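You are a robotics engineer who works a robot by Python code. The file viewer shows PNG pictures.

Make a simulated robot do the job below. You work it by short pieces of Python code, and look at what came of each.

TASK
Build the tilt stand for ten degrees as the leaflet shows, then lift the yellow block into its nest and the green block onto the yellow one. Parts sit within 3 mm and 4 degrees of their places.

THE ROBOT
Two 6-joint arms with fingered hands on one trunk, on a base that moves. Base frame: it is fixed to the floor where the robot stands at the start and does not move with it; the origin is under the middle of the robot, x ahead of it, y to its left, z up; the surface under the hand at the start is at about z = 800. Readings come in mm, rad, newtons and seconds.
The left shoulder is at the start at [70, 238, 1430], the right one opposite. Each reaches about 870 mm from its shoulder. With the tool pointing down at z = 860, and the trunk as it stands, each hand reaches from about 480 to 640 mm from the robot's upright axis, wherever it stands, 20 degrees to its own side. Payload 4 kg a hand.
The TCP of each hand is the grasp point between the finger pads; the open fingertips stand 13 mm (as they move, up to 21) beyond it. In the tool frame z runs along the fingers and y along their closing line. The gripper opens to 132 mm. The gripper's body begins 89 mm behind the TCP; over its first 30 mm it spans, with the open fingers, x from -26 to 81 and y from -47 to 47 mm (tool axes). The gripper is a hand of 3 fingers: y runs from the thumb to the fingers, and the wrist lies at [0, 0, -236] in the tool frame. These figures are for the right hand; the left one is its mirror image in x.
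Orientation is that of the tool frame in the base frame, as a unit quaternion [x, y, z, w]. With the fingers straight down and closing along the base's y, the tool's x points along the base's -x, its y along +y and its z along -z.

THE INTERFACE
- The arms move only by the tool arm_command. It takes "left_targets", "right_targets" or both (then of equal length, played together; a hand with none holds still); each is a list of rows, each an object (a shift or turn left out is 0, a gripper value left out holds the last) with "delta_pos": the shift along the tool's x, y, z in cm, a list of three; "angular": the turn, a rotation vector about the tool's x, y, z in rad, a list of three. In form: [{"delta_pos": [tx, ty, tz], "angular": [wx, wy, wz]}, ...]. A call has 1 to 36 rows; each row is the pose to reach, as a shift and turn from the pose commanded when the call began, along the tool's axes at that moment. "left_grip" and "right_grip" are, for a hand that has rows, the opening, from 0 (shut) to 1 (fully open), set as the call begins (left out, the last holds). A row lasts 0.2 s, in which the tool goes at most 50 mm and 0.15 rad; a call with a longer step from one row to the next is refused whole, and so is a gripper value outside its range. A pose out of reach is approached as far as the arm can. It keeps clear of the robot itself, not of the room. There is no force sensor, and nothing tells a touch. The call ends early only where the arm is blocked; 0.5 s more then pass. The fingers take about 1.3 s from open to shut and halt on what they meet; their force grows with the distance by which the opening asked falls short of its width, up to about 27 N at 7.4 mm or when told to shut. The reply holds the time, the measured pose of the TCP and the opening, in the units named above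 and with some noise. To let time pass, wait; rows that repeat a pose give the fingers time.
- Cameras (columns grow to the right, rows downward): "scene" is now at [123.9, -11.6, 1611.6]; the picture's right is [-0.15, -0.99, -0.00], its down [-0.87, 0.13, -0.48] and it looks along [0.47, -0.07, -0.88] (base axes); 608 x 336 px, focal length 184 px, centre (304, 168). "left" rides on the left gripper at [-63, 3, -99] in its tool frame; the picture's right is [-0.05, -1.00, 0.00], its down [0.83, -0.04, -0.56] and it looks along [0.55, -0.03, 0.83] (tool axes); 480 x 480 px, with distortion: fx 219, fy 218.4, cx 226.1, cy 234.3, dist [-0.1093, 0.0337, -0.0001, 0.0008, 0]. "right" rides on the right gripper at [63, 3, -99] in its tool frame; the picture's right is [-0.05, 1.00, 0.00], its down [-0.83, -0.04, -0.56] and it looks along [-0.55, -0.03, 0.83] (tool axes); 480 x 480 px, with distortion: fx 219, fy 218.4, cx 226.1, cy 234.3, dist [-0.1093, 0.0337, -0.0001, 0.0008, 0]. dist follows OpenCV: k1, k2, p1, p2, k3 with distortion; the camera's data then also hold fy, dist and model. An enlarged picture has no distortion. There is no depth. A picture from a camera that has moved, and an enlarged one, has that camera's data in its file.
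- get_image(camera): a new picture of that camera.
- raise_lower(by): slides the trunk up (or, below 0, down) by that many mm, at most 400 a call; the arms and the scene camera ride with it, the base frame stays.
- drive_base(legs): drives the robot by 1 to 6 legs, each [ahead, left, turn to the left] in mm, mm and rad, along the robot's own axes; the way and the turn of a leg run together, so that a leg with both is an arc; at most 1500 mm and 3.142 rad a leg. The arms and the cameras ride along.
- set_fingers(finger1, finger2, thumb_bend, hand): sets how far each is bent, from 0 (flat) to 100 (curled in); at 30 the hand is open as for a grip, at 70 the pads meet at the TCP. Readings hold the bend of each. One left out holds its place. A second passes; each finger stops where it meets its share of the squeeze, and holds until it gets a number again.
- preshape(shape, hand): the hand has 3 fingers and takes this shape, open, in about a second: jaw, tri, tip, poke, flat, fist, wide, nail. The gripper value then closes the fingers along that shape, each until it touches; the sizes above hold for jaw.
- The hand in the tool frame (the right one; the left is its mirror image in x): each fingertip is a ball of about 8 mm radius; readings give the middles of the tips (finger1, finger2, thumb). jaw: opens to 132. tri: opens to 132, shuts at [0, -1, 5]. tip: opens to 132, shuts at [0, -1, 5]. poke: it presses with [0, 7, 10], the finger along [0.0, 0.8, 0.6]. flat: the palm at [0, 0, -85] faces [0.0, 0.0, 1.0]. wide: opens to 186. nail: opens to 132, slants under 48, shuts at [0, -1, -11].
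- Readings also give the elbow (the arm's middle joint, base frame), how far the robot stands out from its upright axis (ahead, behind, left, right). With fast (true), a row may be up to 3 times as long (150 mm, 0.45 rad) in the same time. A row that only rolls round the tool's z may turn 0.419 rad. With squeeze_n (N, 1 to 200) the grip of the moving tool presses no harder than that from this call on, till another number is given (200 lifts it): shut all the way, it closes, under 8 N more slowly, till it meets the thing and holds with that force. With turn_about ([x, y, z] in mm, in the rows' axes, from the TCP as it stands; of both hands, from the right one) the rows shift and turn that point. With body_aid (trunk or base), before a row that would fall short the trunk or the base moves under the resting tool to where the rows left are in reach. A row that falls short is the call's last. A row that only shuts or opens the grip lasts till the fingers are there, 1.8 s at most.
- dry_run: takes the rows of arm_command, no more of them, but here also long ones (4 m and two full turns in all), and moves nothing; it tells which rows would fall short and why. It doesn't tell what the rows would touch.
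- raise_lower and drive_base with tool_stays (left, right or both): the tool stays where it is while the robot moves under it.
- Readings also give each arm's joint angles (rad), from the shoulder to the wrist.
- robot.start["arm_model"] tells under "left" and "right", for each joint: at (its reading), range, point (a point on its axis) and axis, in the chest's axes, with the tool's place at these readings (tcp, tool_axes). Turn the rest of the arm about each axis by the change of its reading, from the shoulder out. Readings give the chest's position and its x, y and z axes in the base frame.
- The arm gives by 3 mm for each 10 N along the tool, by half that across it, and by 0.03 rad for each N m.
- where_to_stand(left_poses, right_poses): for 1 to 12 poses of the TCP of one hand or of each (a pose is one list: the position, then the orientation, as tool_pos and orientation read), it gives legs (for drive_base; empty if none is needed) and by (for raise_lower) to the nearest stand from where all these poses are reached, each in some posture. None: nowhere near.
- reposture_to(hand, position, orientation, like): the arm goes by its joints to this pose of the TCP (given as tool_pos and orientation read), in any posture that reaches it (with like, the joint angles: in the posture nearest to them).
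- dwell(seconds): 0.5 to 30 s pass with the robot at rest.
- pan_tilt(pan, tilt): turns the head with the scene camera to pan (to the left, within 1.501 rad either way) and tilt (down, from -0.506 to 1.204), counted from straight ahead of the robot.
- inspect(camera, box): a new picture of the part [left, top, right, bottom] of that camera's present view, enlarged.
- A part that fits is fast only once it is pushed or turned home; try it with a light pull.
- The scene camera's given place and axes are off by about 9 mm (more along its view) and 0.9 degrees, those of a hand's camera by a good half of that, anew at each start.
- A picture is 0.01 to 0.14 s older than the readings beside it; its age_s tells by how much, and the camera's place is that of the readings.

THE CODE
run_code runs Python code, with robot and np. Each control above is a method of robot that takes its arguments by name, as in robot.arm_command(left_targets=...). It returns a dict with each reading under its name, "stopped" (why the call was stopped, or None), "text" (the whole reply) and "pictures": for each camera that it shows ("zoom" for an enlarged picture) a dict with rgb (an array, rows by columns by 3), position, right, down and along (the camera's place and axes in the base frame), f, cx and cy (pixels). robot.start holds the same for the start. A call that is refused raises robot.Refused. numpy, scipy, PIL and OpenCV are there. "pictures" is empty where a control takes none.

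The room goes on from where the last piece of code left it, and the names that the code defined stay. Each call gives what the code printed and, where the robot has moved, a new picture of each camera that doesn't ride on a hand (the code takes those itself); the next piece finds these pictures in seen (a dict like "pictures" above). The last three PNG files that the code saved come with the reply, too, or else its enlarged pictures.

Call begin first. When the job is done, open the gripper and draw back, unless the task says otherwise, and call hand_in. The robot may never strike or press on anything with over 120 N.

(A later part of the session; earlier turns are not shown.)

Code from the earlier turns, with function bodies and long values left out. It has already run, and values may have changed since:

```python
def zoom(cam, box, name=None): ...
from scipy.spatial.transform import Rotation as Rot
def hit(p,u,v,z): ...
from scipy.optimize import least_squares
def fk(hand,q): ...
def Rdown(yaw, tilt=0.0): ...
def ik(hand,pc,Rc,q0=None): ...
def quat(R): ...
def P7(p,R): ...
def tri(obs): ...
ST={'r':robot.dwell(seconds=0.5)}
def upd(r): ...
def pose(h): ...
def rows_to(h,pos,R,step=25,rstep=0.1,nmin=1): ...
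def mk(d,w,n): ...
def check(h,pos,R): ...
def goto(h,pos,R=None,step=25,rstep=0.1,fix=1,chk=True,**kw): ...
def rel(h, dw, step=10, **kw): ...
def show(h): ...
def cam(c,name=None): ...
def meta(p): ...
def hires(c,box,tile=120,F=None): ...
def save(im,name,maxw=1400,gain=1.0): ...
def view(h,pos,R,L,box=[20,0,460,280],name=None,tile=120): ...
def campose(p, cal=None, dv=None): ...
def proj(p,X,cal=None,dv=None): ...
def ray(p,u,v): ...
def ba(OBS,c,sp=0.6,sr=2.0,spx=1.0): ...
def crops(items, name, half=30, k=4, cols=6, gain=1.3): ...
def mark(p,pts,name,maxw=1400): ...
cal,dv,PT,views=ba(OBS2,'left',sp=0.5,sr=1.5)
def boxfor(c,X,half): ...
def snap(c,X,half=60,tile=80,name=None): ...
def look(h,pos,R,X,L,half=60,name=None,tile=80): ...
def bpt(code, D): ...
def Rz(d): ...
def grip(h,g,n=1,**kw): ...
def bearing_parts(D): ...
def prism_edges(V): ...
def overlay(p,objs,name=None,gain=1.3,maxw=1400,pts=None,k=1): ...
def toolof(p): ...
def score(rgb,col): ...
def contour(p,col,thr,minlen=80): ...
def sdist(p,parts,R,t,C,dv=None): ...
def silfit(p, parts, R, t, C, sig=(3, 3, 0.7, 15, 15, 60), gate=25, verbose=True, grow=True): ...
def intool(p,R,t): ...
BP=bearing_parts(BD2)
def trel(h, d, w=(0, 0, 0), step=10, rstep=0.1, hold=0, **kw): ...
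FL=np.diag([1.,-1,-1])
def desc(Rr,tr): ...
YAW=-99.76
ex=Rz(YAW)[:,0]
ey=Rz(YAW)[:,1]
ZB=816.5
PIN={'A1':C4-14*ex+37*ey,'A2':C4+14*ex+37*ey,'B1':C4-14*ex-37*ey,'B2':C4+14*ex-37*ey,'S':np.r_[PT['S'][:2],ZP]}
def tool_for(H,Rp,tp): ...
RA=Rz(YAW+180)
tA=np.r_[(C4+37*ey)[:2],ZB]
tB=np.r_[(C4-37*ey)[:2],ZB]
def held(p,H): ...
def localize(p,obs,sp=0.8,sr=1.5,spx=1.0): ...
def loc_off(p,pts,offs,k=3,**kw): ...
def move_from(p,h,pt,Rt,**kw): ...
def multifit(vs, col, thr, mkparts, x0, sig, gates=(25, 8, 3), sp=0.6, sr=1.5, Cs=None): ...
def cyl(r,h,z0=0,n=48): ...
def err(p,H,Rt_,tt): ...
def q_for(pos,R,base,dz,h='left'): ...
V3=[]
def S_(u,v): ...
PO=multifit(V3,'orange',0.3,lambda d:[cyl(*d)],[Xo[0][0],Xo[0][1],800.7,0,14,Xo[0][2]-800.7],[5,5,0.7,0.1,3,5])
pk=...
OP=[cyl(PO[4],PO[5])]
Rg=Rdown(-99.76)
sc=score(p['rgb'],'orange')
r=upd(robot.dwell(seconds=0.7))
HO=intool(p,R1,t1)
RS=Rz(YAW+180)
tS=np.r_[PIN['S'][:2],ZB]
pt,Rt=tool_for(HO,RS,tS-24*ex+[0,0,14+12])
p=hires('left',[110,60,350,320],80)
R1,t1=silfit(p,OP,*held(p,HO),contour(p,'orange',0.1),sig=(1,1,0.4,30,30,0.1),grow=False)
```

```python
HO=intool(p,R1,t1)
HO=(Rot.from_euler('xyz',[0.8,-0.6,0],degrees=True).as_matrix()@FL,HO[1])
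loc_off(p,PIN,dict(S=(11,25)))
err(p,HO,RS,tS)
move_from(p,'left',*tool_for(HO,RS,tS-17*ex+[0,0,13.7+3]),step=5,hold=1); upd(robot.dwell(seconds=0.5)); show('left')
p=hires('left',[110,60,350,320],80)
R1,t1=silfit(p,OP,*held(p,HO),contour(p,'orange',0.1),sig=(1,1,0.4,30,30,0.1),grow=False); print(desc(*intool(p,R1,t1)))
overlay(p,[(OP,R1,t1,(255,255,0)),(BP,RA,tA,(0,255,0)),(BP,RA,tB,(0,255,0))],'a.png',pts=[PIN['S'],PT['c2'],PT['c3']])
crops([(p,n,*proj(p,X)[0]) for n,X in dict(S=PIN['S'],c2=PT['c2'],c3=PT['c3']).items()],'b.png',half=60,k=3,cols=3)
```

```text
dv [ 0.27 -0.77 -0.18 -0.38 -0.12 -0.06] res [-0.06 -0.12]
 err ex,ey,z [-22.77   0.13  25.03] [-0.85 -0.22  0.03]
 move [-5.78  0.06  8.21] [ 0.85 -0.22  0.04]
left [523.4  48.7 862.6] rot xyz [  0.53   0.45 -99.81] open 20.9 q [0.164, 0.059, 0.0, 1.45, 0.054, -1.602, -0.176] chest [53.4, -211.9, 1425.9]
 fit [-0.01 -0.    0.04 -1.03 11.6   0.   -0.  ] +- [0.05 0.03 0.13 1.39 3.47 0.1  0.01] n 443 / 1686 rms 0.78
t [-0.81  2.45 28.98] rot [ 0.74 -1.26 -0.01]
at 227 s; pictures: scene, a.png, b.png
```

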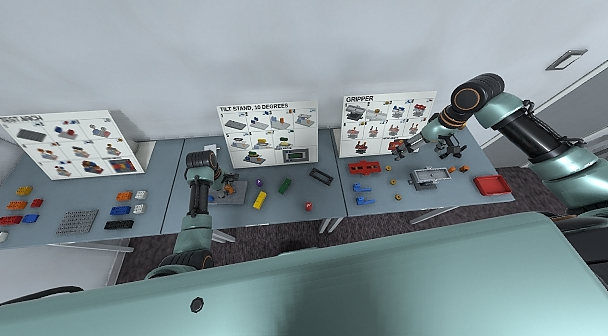

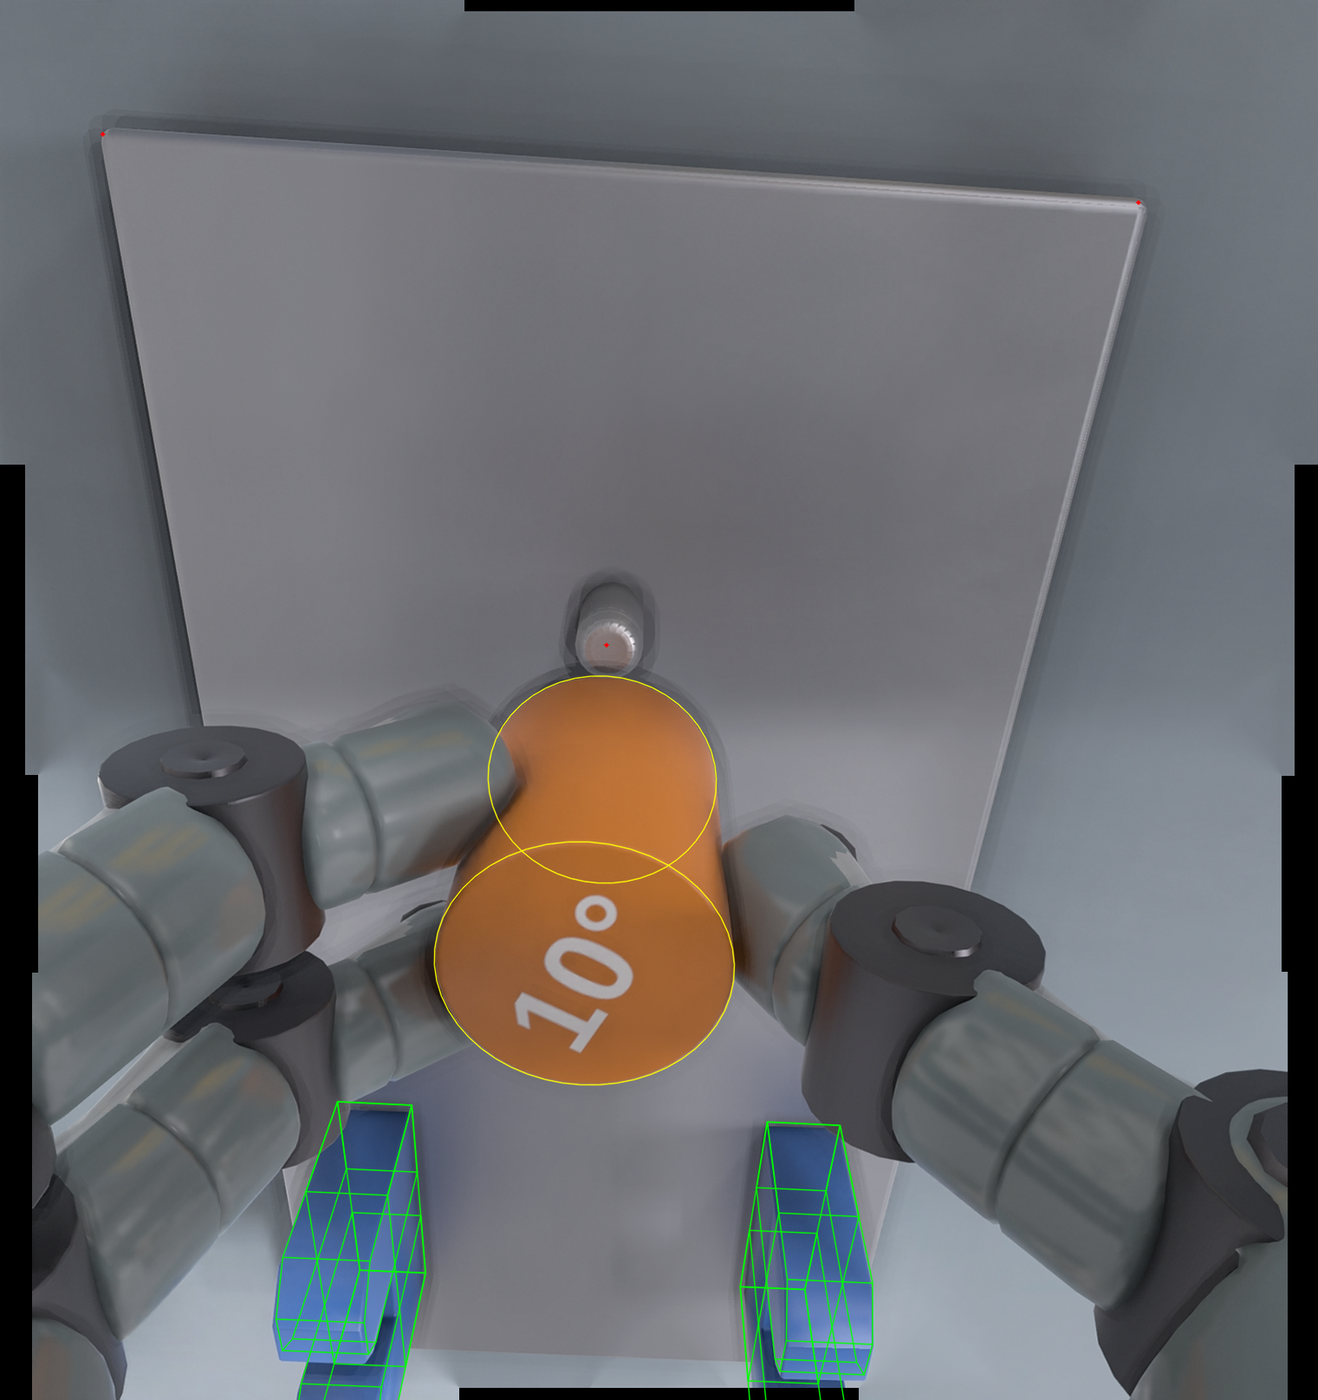

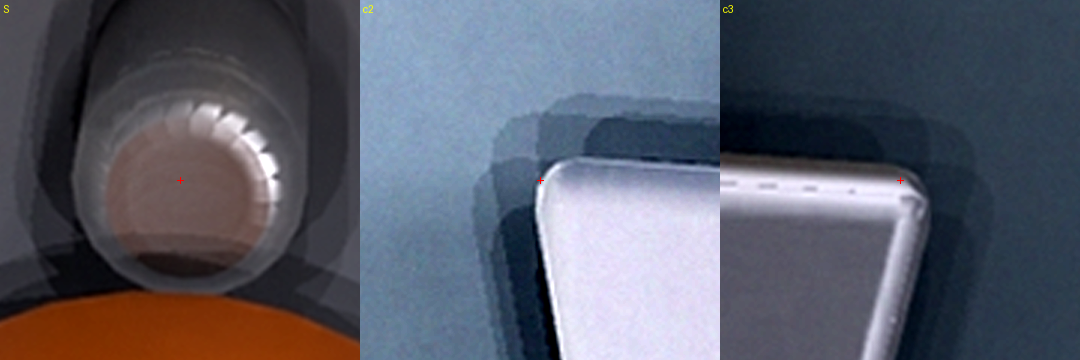

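```python
loc_off(p,PIN,dict(S=(3,23)))
err(p,HO,RS,tS)
move_from(p,'left',*tool_for(HO,RS,tS+[0,0,13.7+2.5]),step=4,hold=2); show('left')
rel('left',[0,0,-9],step=1.5); upd(robot.dwell(seconds=0.5)); show('left')
p=hires('left',[110,60,350,320],80)
R1,t1=silfit(p,OP,*held(p,HO),contour(p,'orange',0.1),sig=(1,1,2,30,30,0.1),grow=False); print(desc(*intool(p,R1,t1)),t1-tS)
overlay(p,[(OP,R1,t1,(255,255,0)),(BP,RA,tA,(0,255,0)),(BP,RA,tB,(0,255,0))],'a.png',pts=[PIN['S'],PT['c2'],PT['c3']])
```

```text
dv [ 0.01 -0.67 -0.22 -0.33  0.   -0.03] res [-0.01 -0.11]
 err ex,ey,z [-15.93  -0.08  16.62] [ 0.35  0.17 -0.02]
 move [-16.01  -0.1    0.32] [-0.35  0.17 -0.02]
left [519.5  32.8 863.1] rot xyz [  0.53   0.45 -99.81] open 20.0 q [0.152, 0.019, 0.0, 1.468, 0.014, -1.609, -0.171] chest [53.3, -212.0, 1425.9]
left [521.1  34.3 853.7] rot xyz [  0.53   0.45 -99.81] open 19.9 q [0.155, 0.019, 0.0, 1.435, 0.016, -1.58, -0.171] chest [53.4, -212.2, 1425.9]
 fit [-0.25  0.23  0.16  2.34  8.75  0.    0.  ] +- [0.05 0.04 0.13 1.43 3.35 0.1  0.01] n 480 / 1672 rms 1.11
t [-1.05  2.22 28.85] rot [ 0.93 -1.1  -0.01] [0.56 0.77 7.81]
at 230 s; pictures: scene, a.png
```

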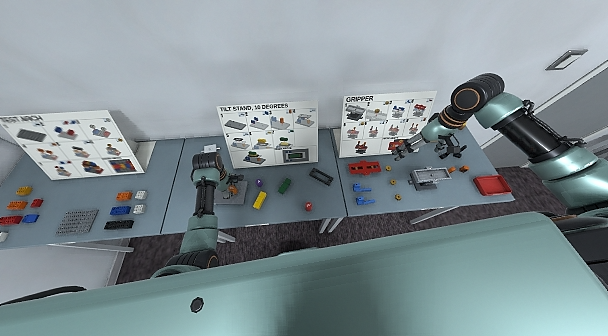

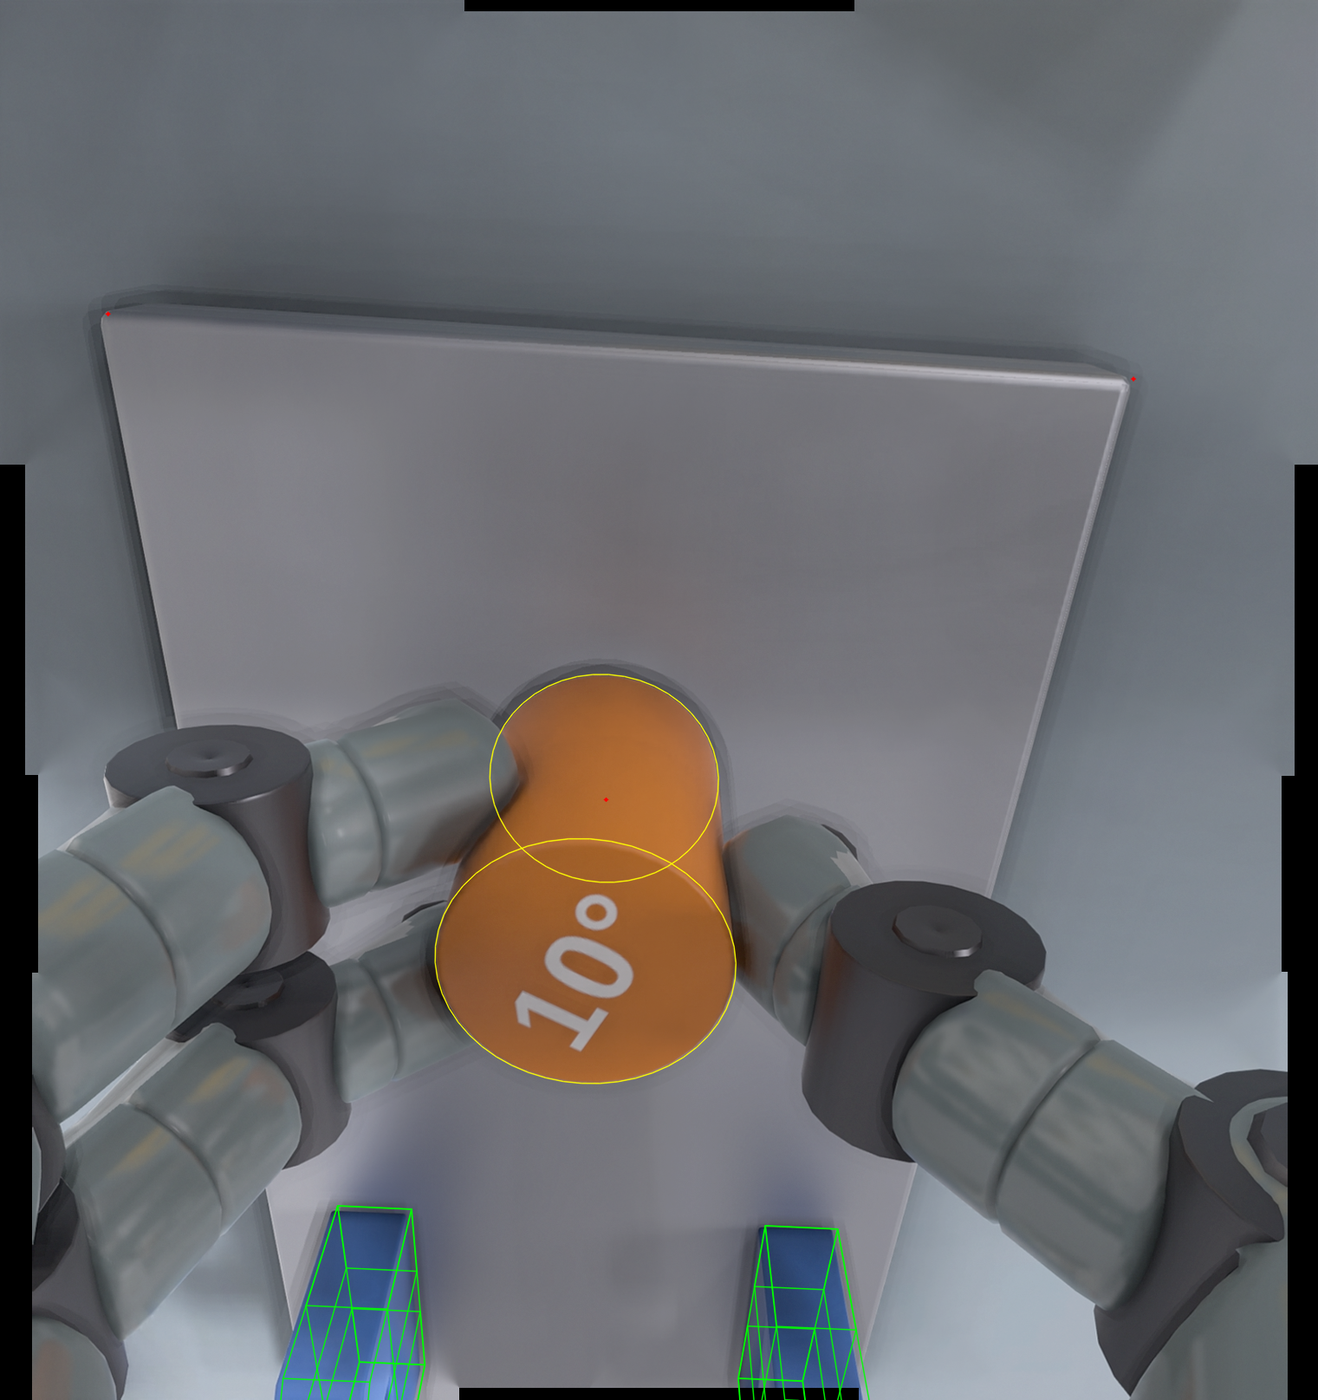

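```python
HO=intool(p,R1,t1)
rel('left',[0,0,-7.5],step=1.5); upd(robot.dwell(seconds=0.5)); show('left')
rel('left',[0,0,-3],step=1); upd(robot.dwell(seconds=0.5)); show('left')
p=hires('left',[110,60,350,320],80)
R1,t1=silfit(p,OP,*held(p,HO),contour(p,'orange',0.1),sig=(1,1,2,30,30,0.1),grow=False); print(desc(*intool(p,R1,t1)),t1-tS)
overlay(p,[(OP,R1,t1,(255,255,0)),(BP,RA,tA,(0,255,0)),(BP,RA,tB,(0,255,0))],'a.png',pts=[PIN['S'],PT['c2'],PT['c3']],maxw=1000)
```

```text
left [522.   32.5 844.7] rot xyz [  0.46   0.36 -99.82] open 20.0 q [0.161, 0.019, 0.0, 1.407, 0.016, -1.555, -0.173] chest [53.1, -212.4, 1426.0]
left [520.8  34.1 844.9] rot xyz [  0.53   0.45 -99.81] open 20.6 q [0.162, 0.019, 0.0, 1.4, 0.014, -1.55, -0.171] chest [52.2, -212.9, 1426.9]
 fit [-0.02  0.24  0.49 -6.86 -0.9  -0.   -0.  ] +- [0.08 0.04 0.09 1.27 3.32 0.1  0.01] n 428 / 1423 rms 0.82
t [-1.06  1.99 28.36] rot [ 0.54 -1.05 -0.01] [-0.16 -0.19  0.28]
at 233 s; pictures: scene, a.png
```

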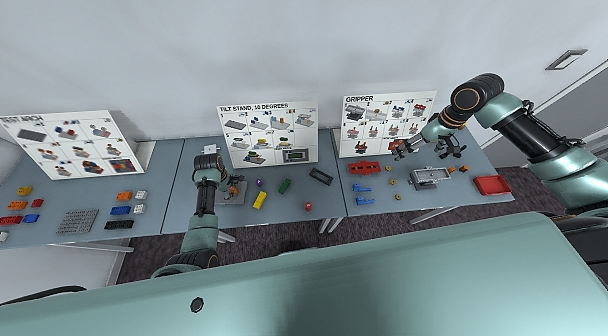

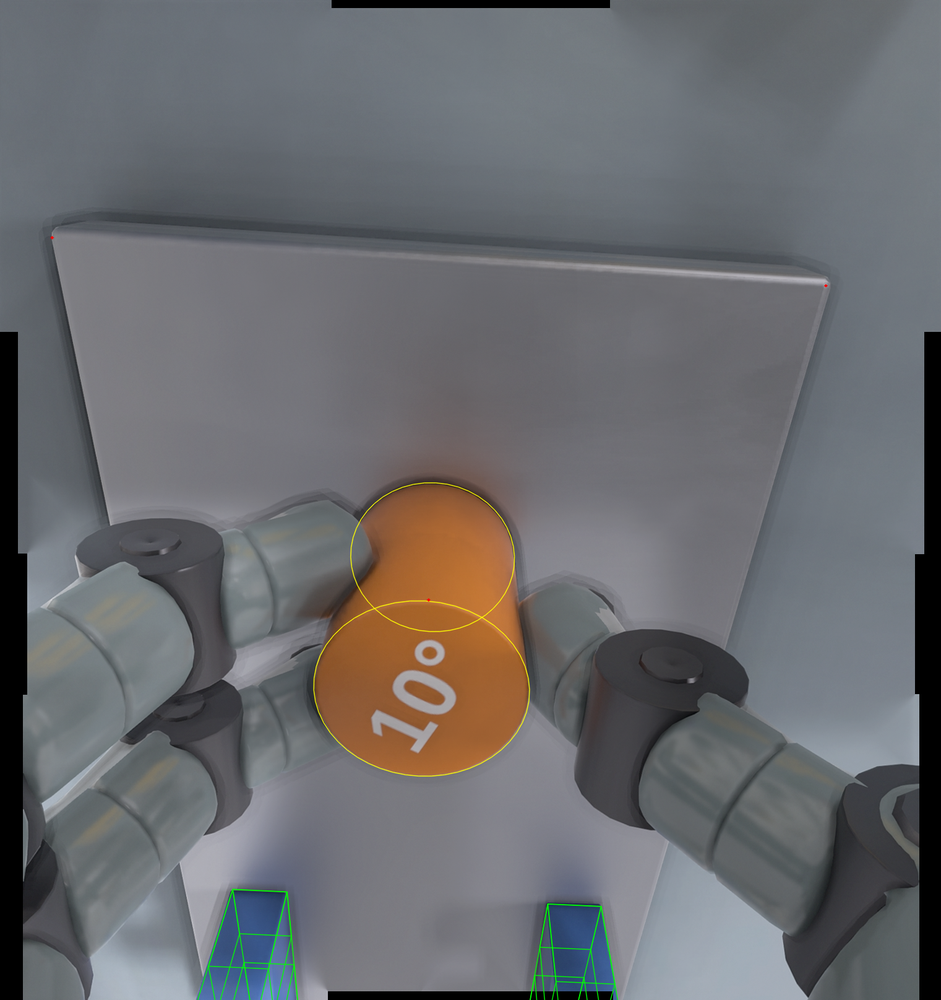

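```python
rel('left',[0,0,2.5],step=1.5)
r=grip('left',0.45,n=4); print(r['left_opening'])
rel('left',[0,0,80],step=12); show('left')
z=hires('scene',[222,108,322,168],50); save(z,'a.png',gain=1.3)
save(snap('left',tS+[0,0,20],110,120),'b.png',gain=1.2)
```

```text
58.4
left [520.2  32.9 924.3] rot xyz [  0.53   0.45 -99.81] open 58.4 q [0.161, 0.023, 0.0, 1.655, 0.019, -1.801, -0.168] chest [54.3, -212.5, 1426.2]
at 237 s; pictures: scene, a.png, b.png
```

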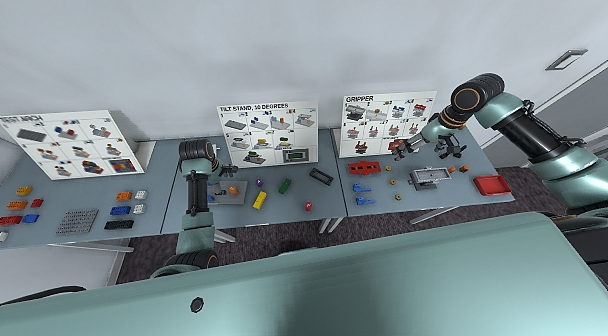

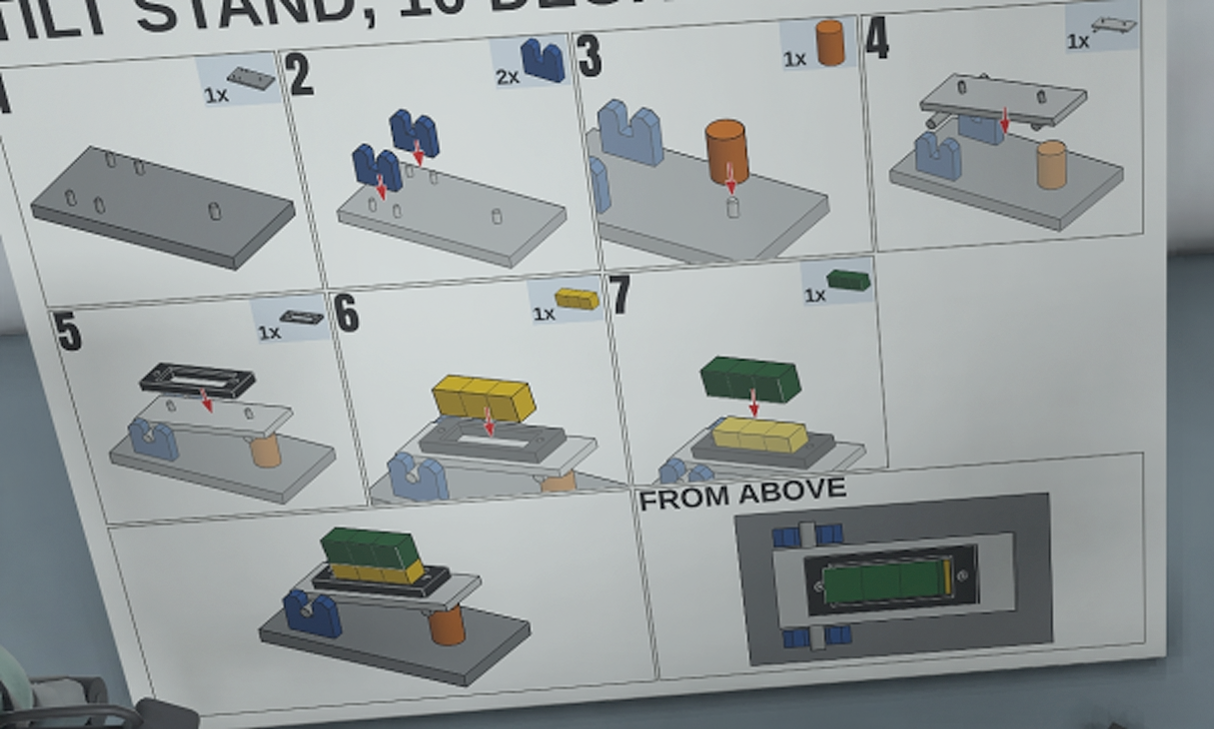

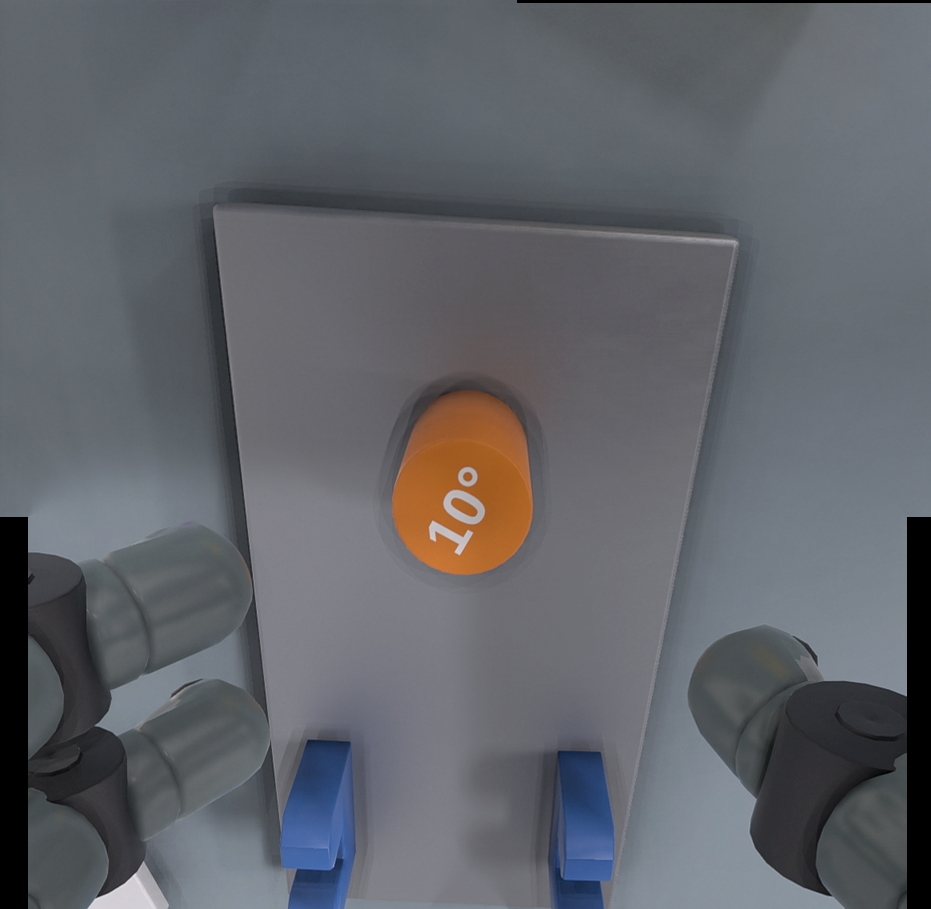

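```python
upd(robot.drive_base(legs=[[52,118,0]])); print(ST['r']['robot x, y, heading']); show('left')
grip('left',1.0)
goto('left',[690,180,925],Rdown(-130),fix=0,step=20)
upd(robot.raise_lower(by=-105,tool_stays='left')); show('left')
V4=[]
goto('left',[760,225,885],Rdown(-240,5),fix=0,step=15); upd(robot.dwell(seconds=0.5)); show('left'); V4.append(hires('left',[40,120,420,340])); save(V4[-1],'a.png',gain=1.2)
goto('left',[735,160,885],Rdown(-175.4),fix=0,step=15); upd(robot.dwell(seconds=0.5)); show('left'); V4.append(hires('left',[120,0,340,320],110)); save(V4[-1],'b.png',gain=1.2)
print([v['rgb'].shape for v in V4])
```

```text
[104.2, -91.2, -0.005]
left [571.9 153.2 924.5] rot xyz [  0.83   0.8  -99.81] open 58.4 q [0.154, 0.021, 0.0, 1.662, 0.014, -1.794, -0.168] chest [104.8, -94.4, 1426.2]
left [691.6 180.7 926.9] rot xyz [   0.35    0.21 -129.94] open 130.6 q [0.616, 0.091, 0.0, 1.318, 0.08, -1.925, -0.719] chest [106.9, -93.3, 1323.1]
left [759.8 226.2 882.7] rot xyz [  0.68   5.02 120.07] open 130.6 q [0.885, 0.176, 0.0, 0.689, 0.194, -1.555, -2.751] chest [107.2, -93.1, 1323.1]
left [734.  158.8 885.4] rot xyz [  -0.1     0.35 -175.41] open 130.6 q [0.75, 0.03, 0.0, 0.958, 0.019, -1.702, -1.504] chest [107.1, -93.4, 1323.1]
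[(943, 1589, 3), (1455, 1043, 3)]
at 253 s; pictures: scene, a.png, b.png
```

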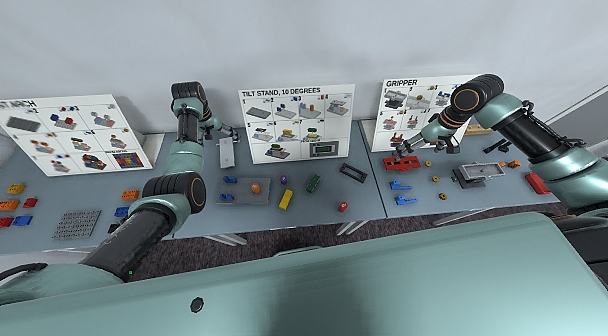

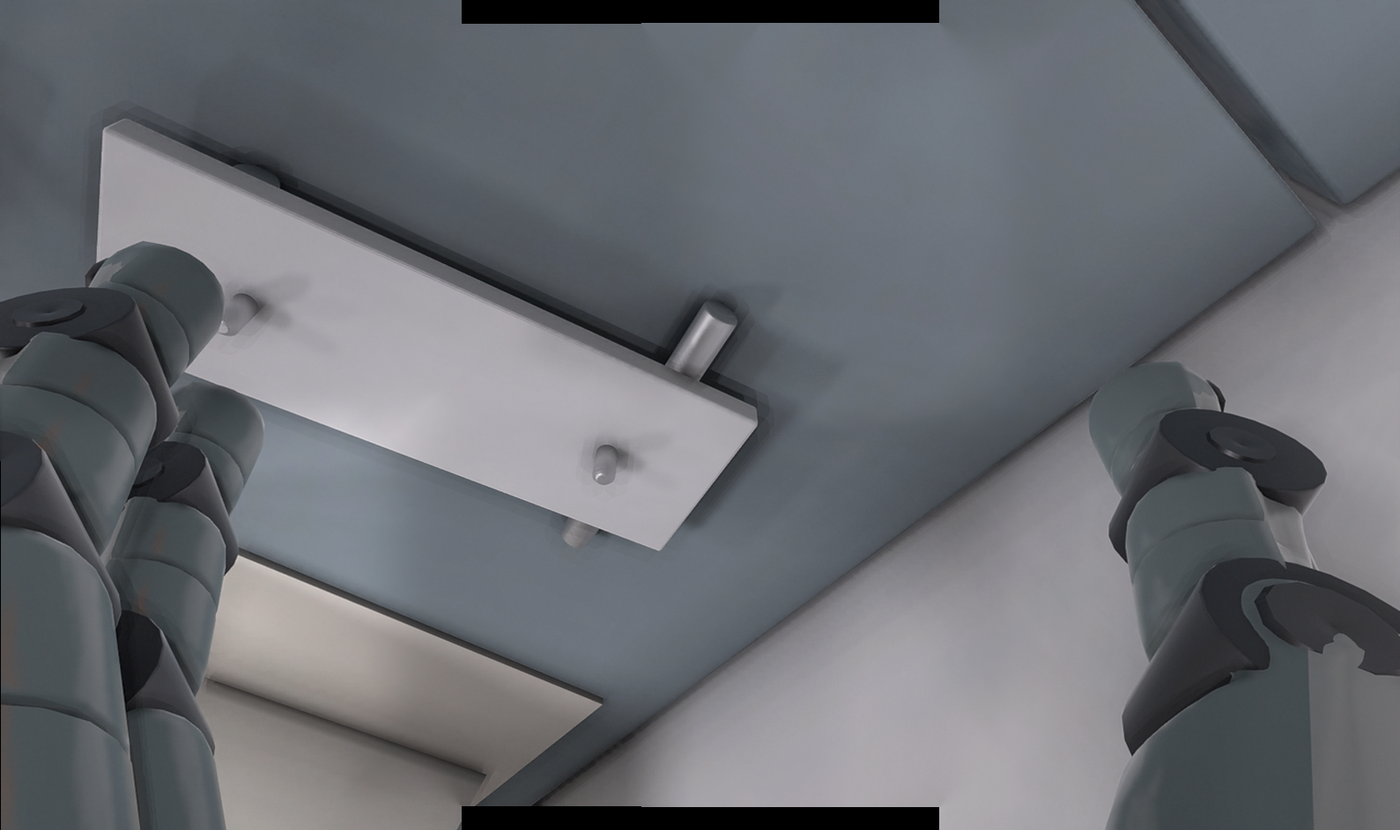

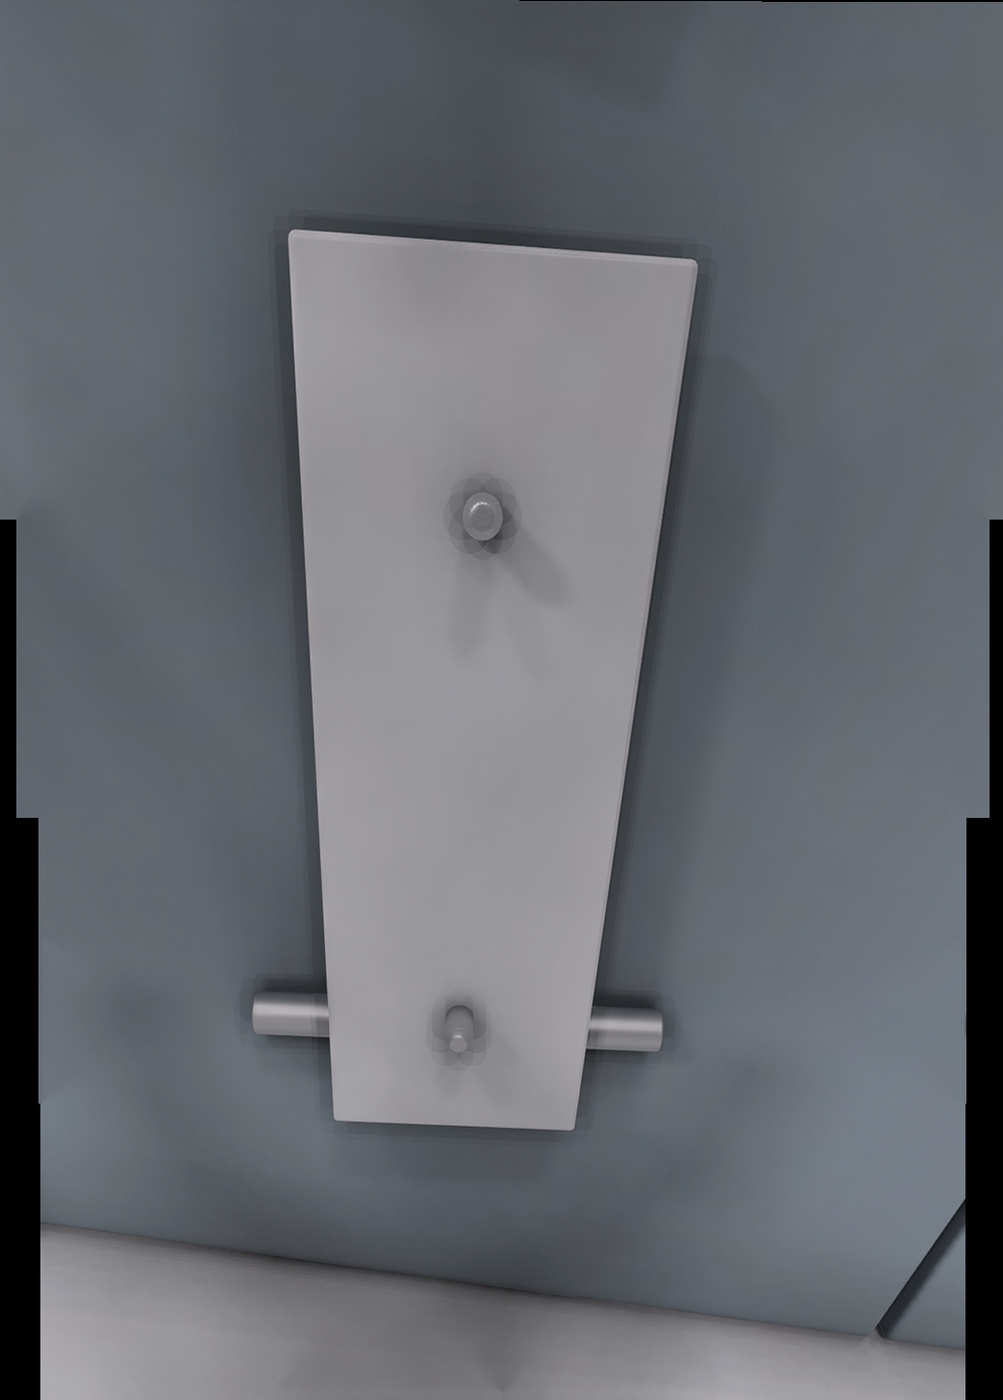

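```python
def tpt(c,D):
    xa,xb,W,zt,th,al,p1,p2,ph=D   # origin: middle of the axle; x towards the roller end; 'l' (base +y now) is -y
    return np.array({'fr':(xa,W/2,zt),'fl':(xa,-W/2,zt),'nr':(xb,W/2,zt),'nl':(xb,-W/2,zt),'nlb':(xb,-W/2,zt-th),'flb':(xa,-W/2,zt-th),
      'al':(0,-al,0),'ar':(0,al,0),'pf':(p1,0,zt+ph),'pn':(p2,0,zt+ph)}[c],float)
def sc_(pk,s): return {k:((u+.5)*s-.5,(v+.5)*s-.5) for k,(u,v) in pk.items()}
tv=V3+V4
tp_=[sc_({n:l[i] for n,l in pk.items()},1854/1400) for i in range(3)]
tp_[0].update(sc_(dict(pf=(278,213),pn=(691,204),al=(341,429)),1854/1400)); tp_[1].update(sc_(dict(pf=(519,774),pn=(496,516),al=(642,766),ar=(412,756)),1854/1400)); tp_[2].update(sc_(dict(al=(842,592),ar=(742,794)),1854/1400))
tp_+=[sc_(dict(nl=(103,129),fl=(757,421),fr=(661,550),nlb=(126,118),flb=(757,405),al=(720,312),pf=(603,478)),1589/1400),
      sc_(dict(nr=(289,230),nl=(698,260),fr=(334,1120),fl=(574,1130),pn=(482,516),pf=(458,1043),ar=(256,1012.5),al=(659,1030)),1455/1400)]
def f(x):
    r=[]; dv=x[13:].reshape(-1,6)
    for v,q,d in zip(tv,tp_,dv):
        X=np.array([tpt(c,x[4:13]) for c in q])@Rz(x[3]).T+x[:3]
        r+=list(((proj(v,X,dv=d)-np.array(list(q.values())))/1.5).ravel())
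    return np.r_[r,(dv/np.array([.7]*3+[1.5]*3)).ravel(),(x[2]-805.7)/0.5]
sol=least_squares(f,np.r_[787,161,805.7,184.6,-22,138,58,11,7,48,9,104,10,np.zeros(30)])
sd=np.sqrt(np.diag(np.linalg.inv(sol.jac.T@sol.jac)))
print(sol.x[:13],'\n',sd[:13],'\n',sol.x[13:].reshape(-1,6),np.sqrt(np.mean(sol.fun[:-31]**2))*1.5)
TD=sol.x[4:13].copy(); Tpose=sol.x[:4].copy()
for v,d in zip(tv,sol.x[13:].reshape(-1,6)): v['dv']=d
def box(x0,x1,y0,y1,z0,z1): return np.array([[x,y,z] for z in(z0,z1) for x,y in[(x0,y0),(x1,y0),(x1,y1),(x0,y1)]],float)
def ycyl(x,z,r,y0,y1,n=24):
    a=np.arange(n)*2*np.pi/n; return np.array([[x+r*np.cos(t),y,z+r*np.sin(t)] for y in(y0,y1) for t in a])
def table_parts(D):
    xa,xb,W,zt,th,al,p1,p2,ph=D
    return [box(xa,xb,-W/2,W/2,zt-th,zt),ycyl(0,0,5,-al,al),ycyl(110,0,5,-W/2+2,W/2-2),cyl(3,ph,zt,16)+[p1,0,0],cyl(3,ph,zt,16)+[p2,0,0]]
TPm=table_parts(TD)
save(overlay(V4[0],[(TPm,Rz(Tpose[3]),Tpose[:3],(255,255,0))],k=1.5)[150:1050,100:1400],'a.png')
save(overlay(V4[1],[(TPm,Rz(Tpose[3]),Tpose[:3],(255,255,0))],k=1.3)[250:1600,250:1050],'b.png')
```

```text
[786.44 162.07 805.68 184.77 -22.31 135.65  57.02  10.53   7.38  47.19   8.91 103.63  11.81] 
 [0.47 0.39 0.46 0.06 0.31 0.4  0.22 0.43 0.43 0.19 0.31 0.34 0.38] 
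 [[ 0.61  0.92 -0.66  0.15 -0.53  0.63]
 [-0.95  0.32  0.58  0.59  0.27  1.  ]
 [-0.08 -0.14  0.61 -0.4   0.07 -0.31]
 [ 0.21 -0.84 -0.38 -0.28 -1.27 -1.82]
 [ 0.21 -0.26 -0.13 -0.26  0.29  0.69]] 1.1239638610666138
at 253 s; pictures: a.png, b.png
```

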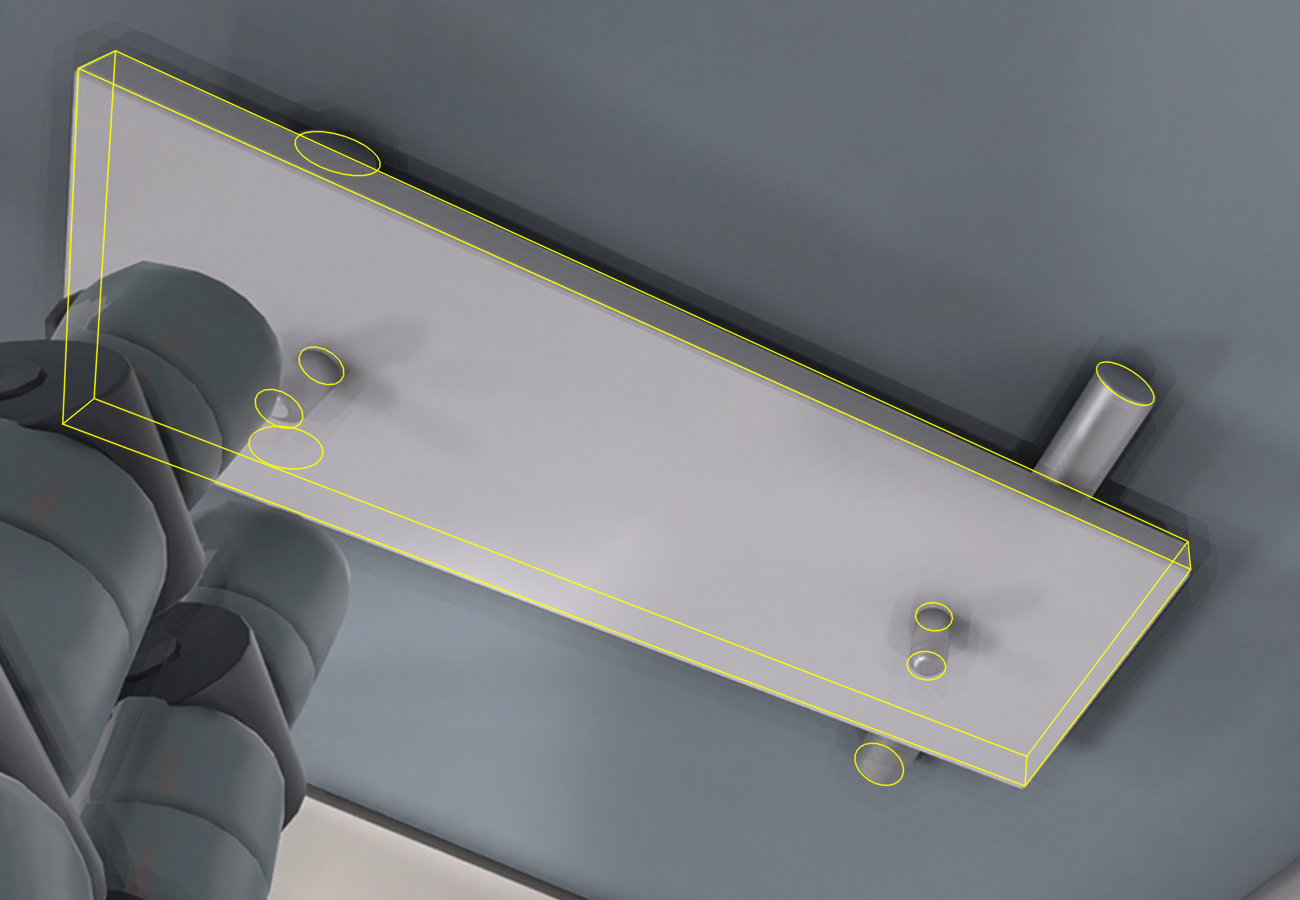

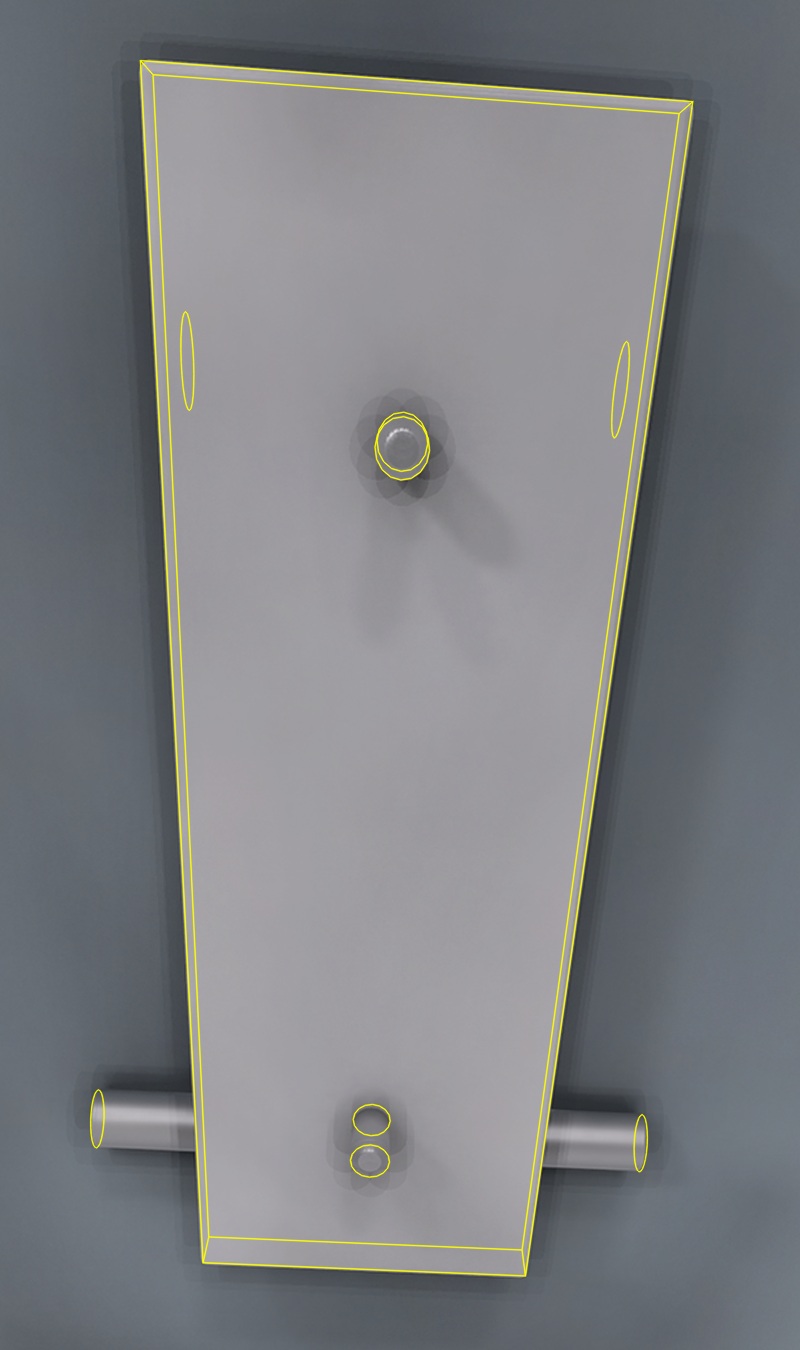

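```python
RT0=Rz(Tpose[3]); grip('left',0.62)
gp=Tpose[:3]+RT0@np.array([54,0,7+4.8]); Rg=Rdown(Tpose[3]-360); gp=gp+Rg[:,1]*1.0
move_from(V4[1],'left',gp+[0,0,14],Rg,step=10,hold=1); upd(robot.dwell(seconds=0.5)); show('left'); print(gp)
p=hires('left',[110,0,350,330],100)
overlay(p,[(TPm,RT0,Tpose[:3],(255,255,0))],'a.png')
TK={c:RT0@tpt(c,TD)+Tpose[:3] for c in['pf','pn','fl','fr','al','ar']}
crops([(p,n,*proj(p,X)[0]) for n,X in TK.items()],'b.png',half=50,k=3,cols=3)
```

```text
move [-1.44  2.25 53.97] [-0.22 -0.26 -0.02]
left [732.4 158.1 831.4] rot xyz [  -0.1     0.35 -175.41] open 81.2 q [0.759, 0.024, 0.0, 0.771, 0.016, -1.524, -1.506] chest [107.1, -93.4, 1323.1]
[732.71 156.58 817.48]
at 257 s; pictures: scene, a.png, b.png
```

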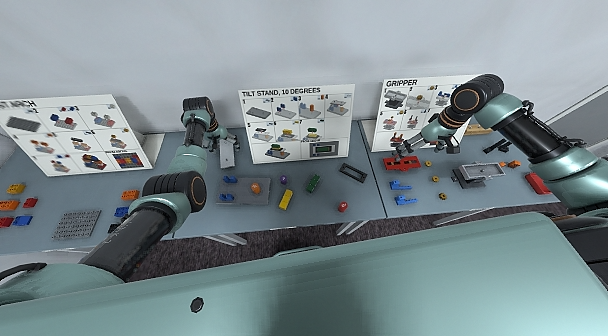

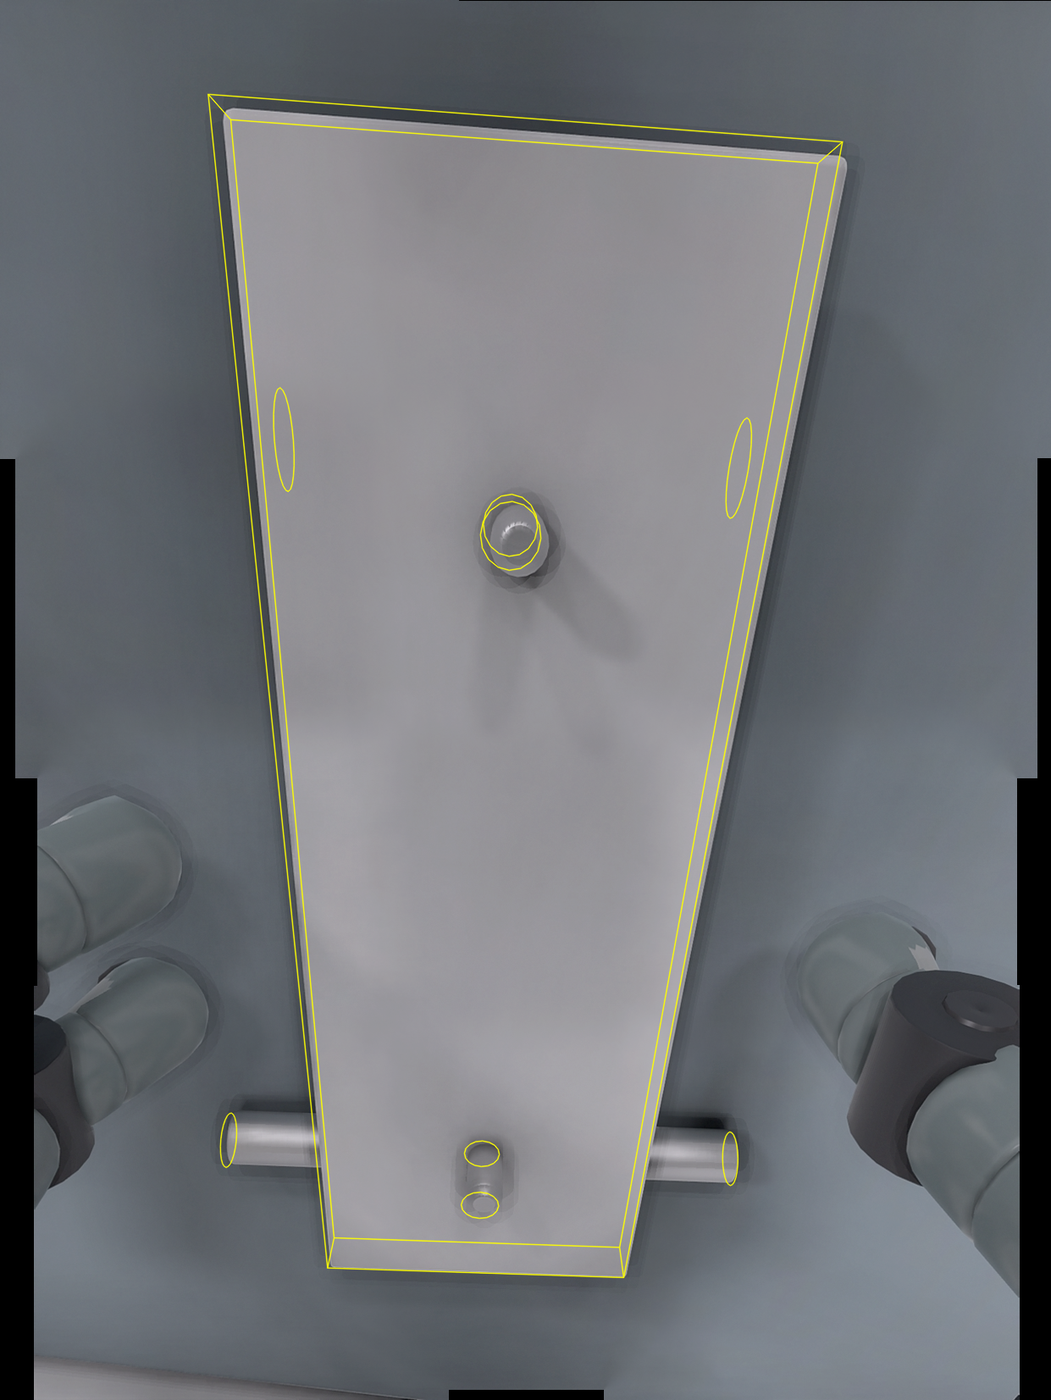

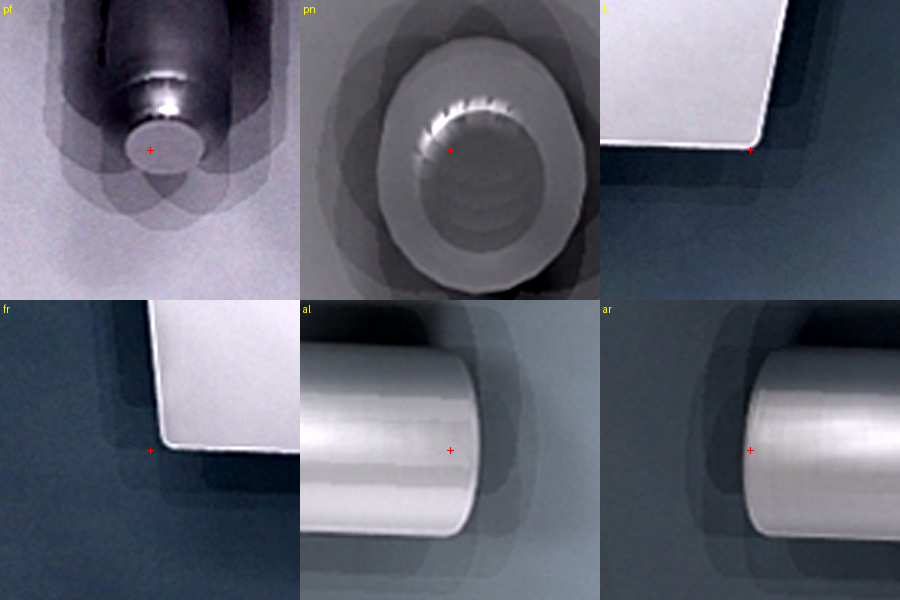

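```python
s=p['rgb'].shape[0]/1400
TK.update({c:RT0@tpt(c,TD)+Tpose[:3] for c in['nr','nl']})
loc_off(p,TK,dict(pf=(14,-3),pn=(33,30),fl=(10,-1),fr=(13,-2),al=(5,-7),ar=(20,-7),nr=(16*3*s,14*3*s),nl=(5*3*s,16*3*s)),spx=1.5,sp=1.2,sr=2)
move_from(p,'left',gp,Rg,step=4,hold=1); upd(robot.dwell(seconds=0.5)); show('left')
r=grip('left',0.0,squeeze_n=24); r=upd(robot.dwell(seconds=0.7)); print(r['left_opening'],r['left_fingertips']); show('left')
trel('left',[0,0,-10],step=3); r=upd(robot.dwell(seconds=0.7)); print(r['left_opening'],r['left_fingertips']); show('left')
HT=(Rg.T@RT0,Rg.T@(Tpose[:3]-gp)); print(HT)
p=hires('left',[110,0,350,330],100)
Rh,th=held(p,HT)
overlay(p,[(TPm,Rh,th,(255,255,0))],'a.png')
TK={c:Rh@tpt(c,TD)+th for c in['pf','pn','fl','fr','al','ar','nr','nl']}
crops([(p,n,*proj(p,X)[0]) for n,X in TK.items()],'b.png',half=50,k=3,cols=4)
```

```text
dv [-0.63 -1.05  0.94  0.26  0.07  2.34] res [ 0.62 -0.28 -0.37 -0.84 -0.68 -1.13  0.92 -1.19  0.32  2.1  -0.16  1.34 -0.58  0.75  0.27 -0.42]
 move [-0.6   0.7  13.29] [-0.21 -0.2  -0.05]
left [732.5 157.5 818.7] rot xyz [   0.22   -0.12 -175.41] open 81.3 q [0.782, 0.026, 0.0, 0.689, 0.023, -1.47, -1.51] chest [107.1, -93.4, 1323.1]
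50.9 [[-11.9, 31.6, 4.7], [11.3, 31.9, 4.6], [0.1, -36.6, 4.3]]
left [732.5 157.5 818.3] rot xyz [   0.22   -0.12 -175.41] open 50.9 q [0.782, 0.026, 0.0, 0.689, 0.024, -1.468, -1.51] chest [107.3, -93.3, 1323.1]
50.8 [[-11.9, 31.6, 4.7], [11.3, 31.9, 4.6], [0.1, -36.6, 4.3]]
left [733.1 157.5 827.6] rot xyz [   0.22   -0.12 -175.41] open 50.8 q [0.77, 0.026, 0.0, 0.74, 0.023, -1.51, -1.508] chest [107.4, -93.3, 1323.1]
(array([[-1.,  0.,  0.],
       [ 0.,  1.,  0.],
       [ 0.,  0., -1.]]), array([54. , -1. , 11.8]))
at 263 s; pictures: scene, a.png, b.png
```

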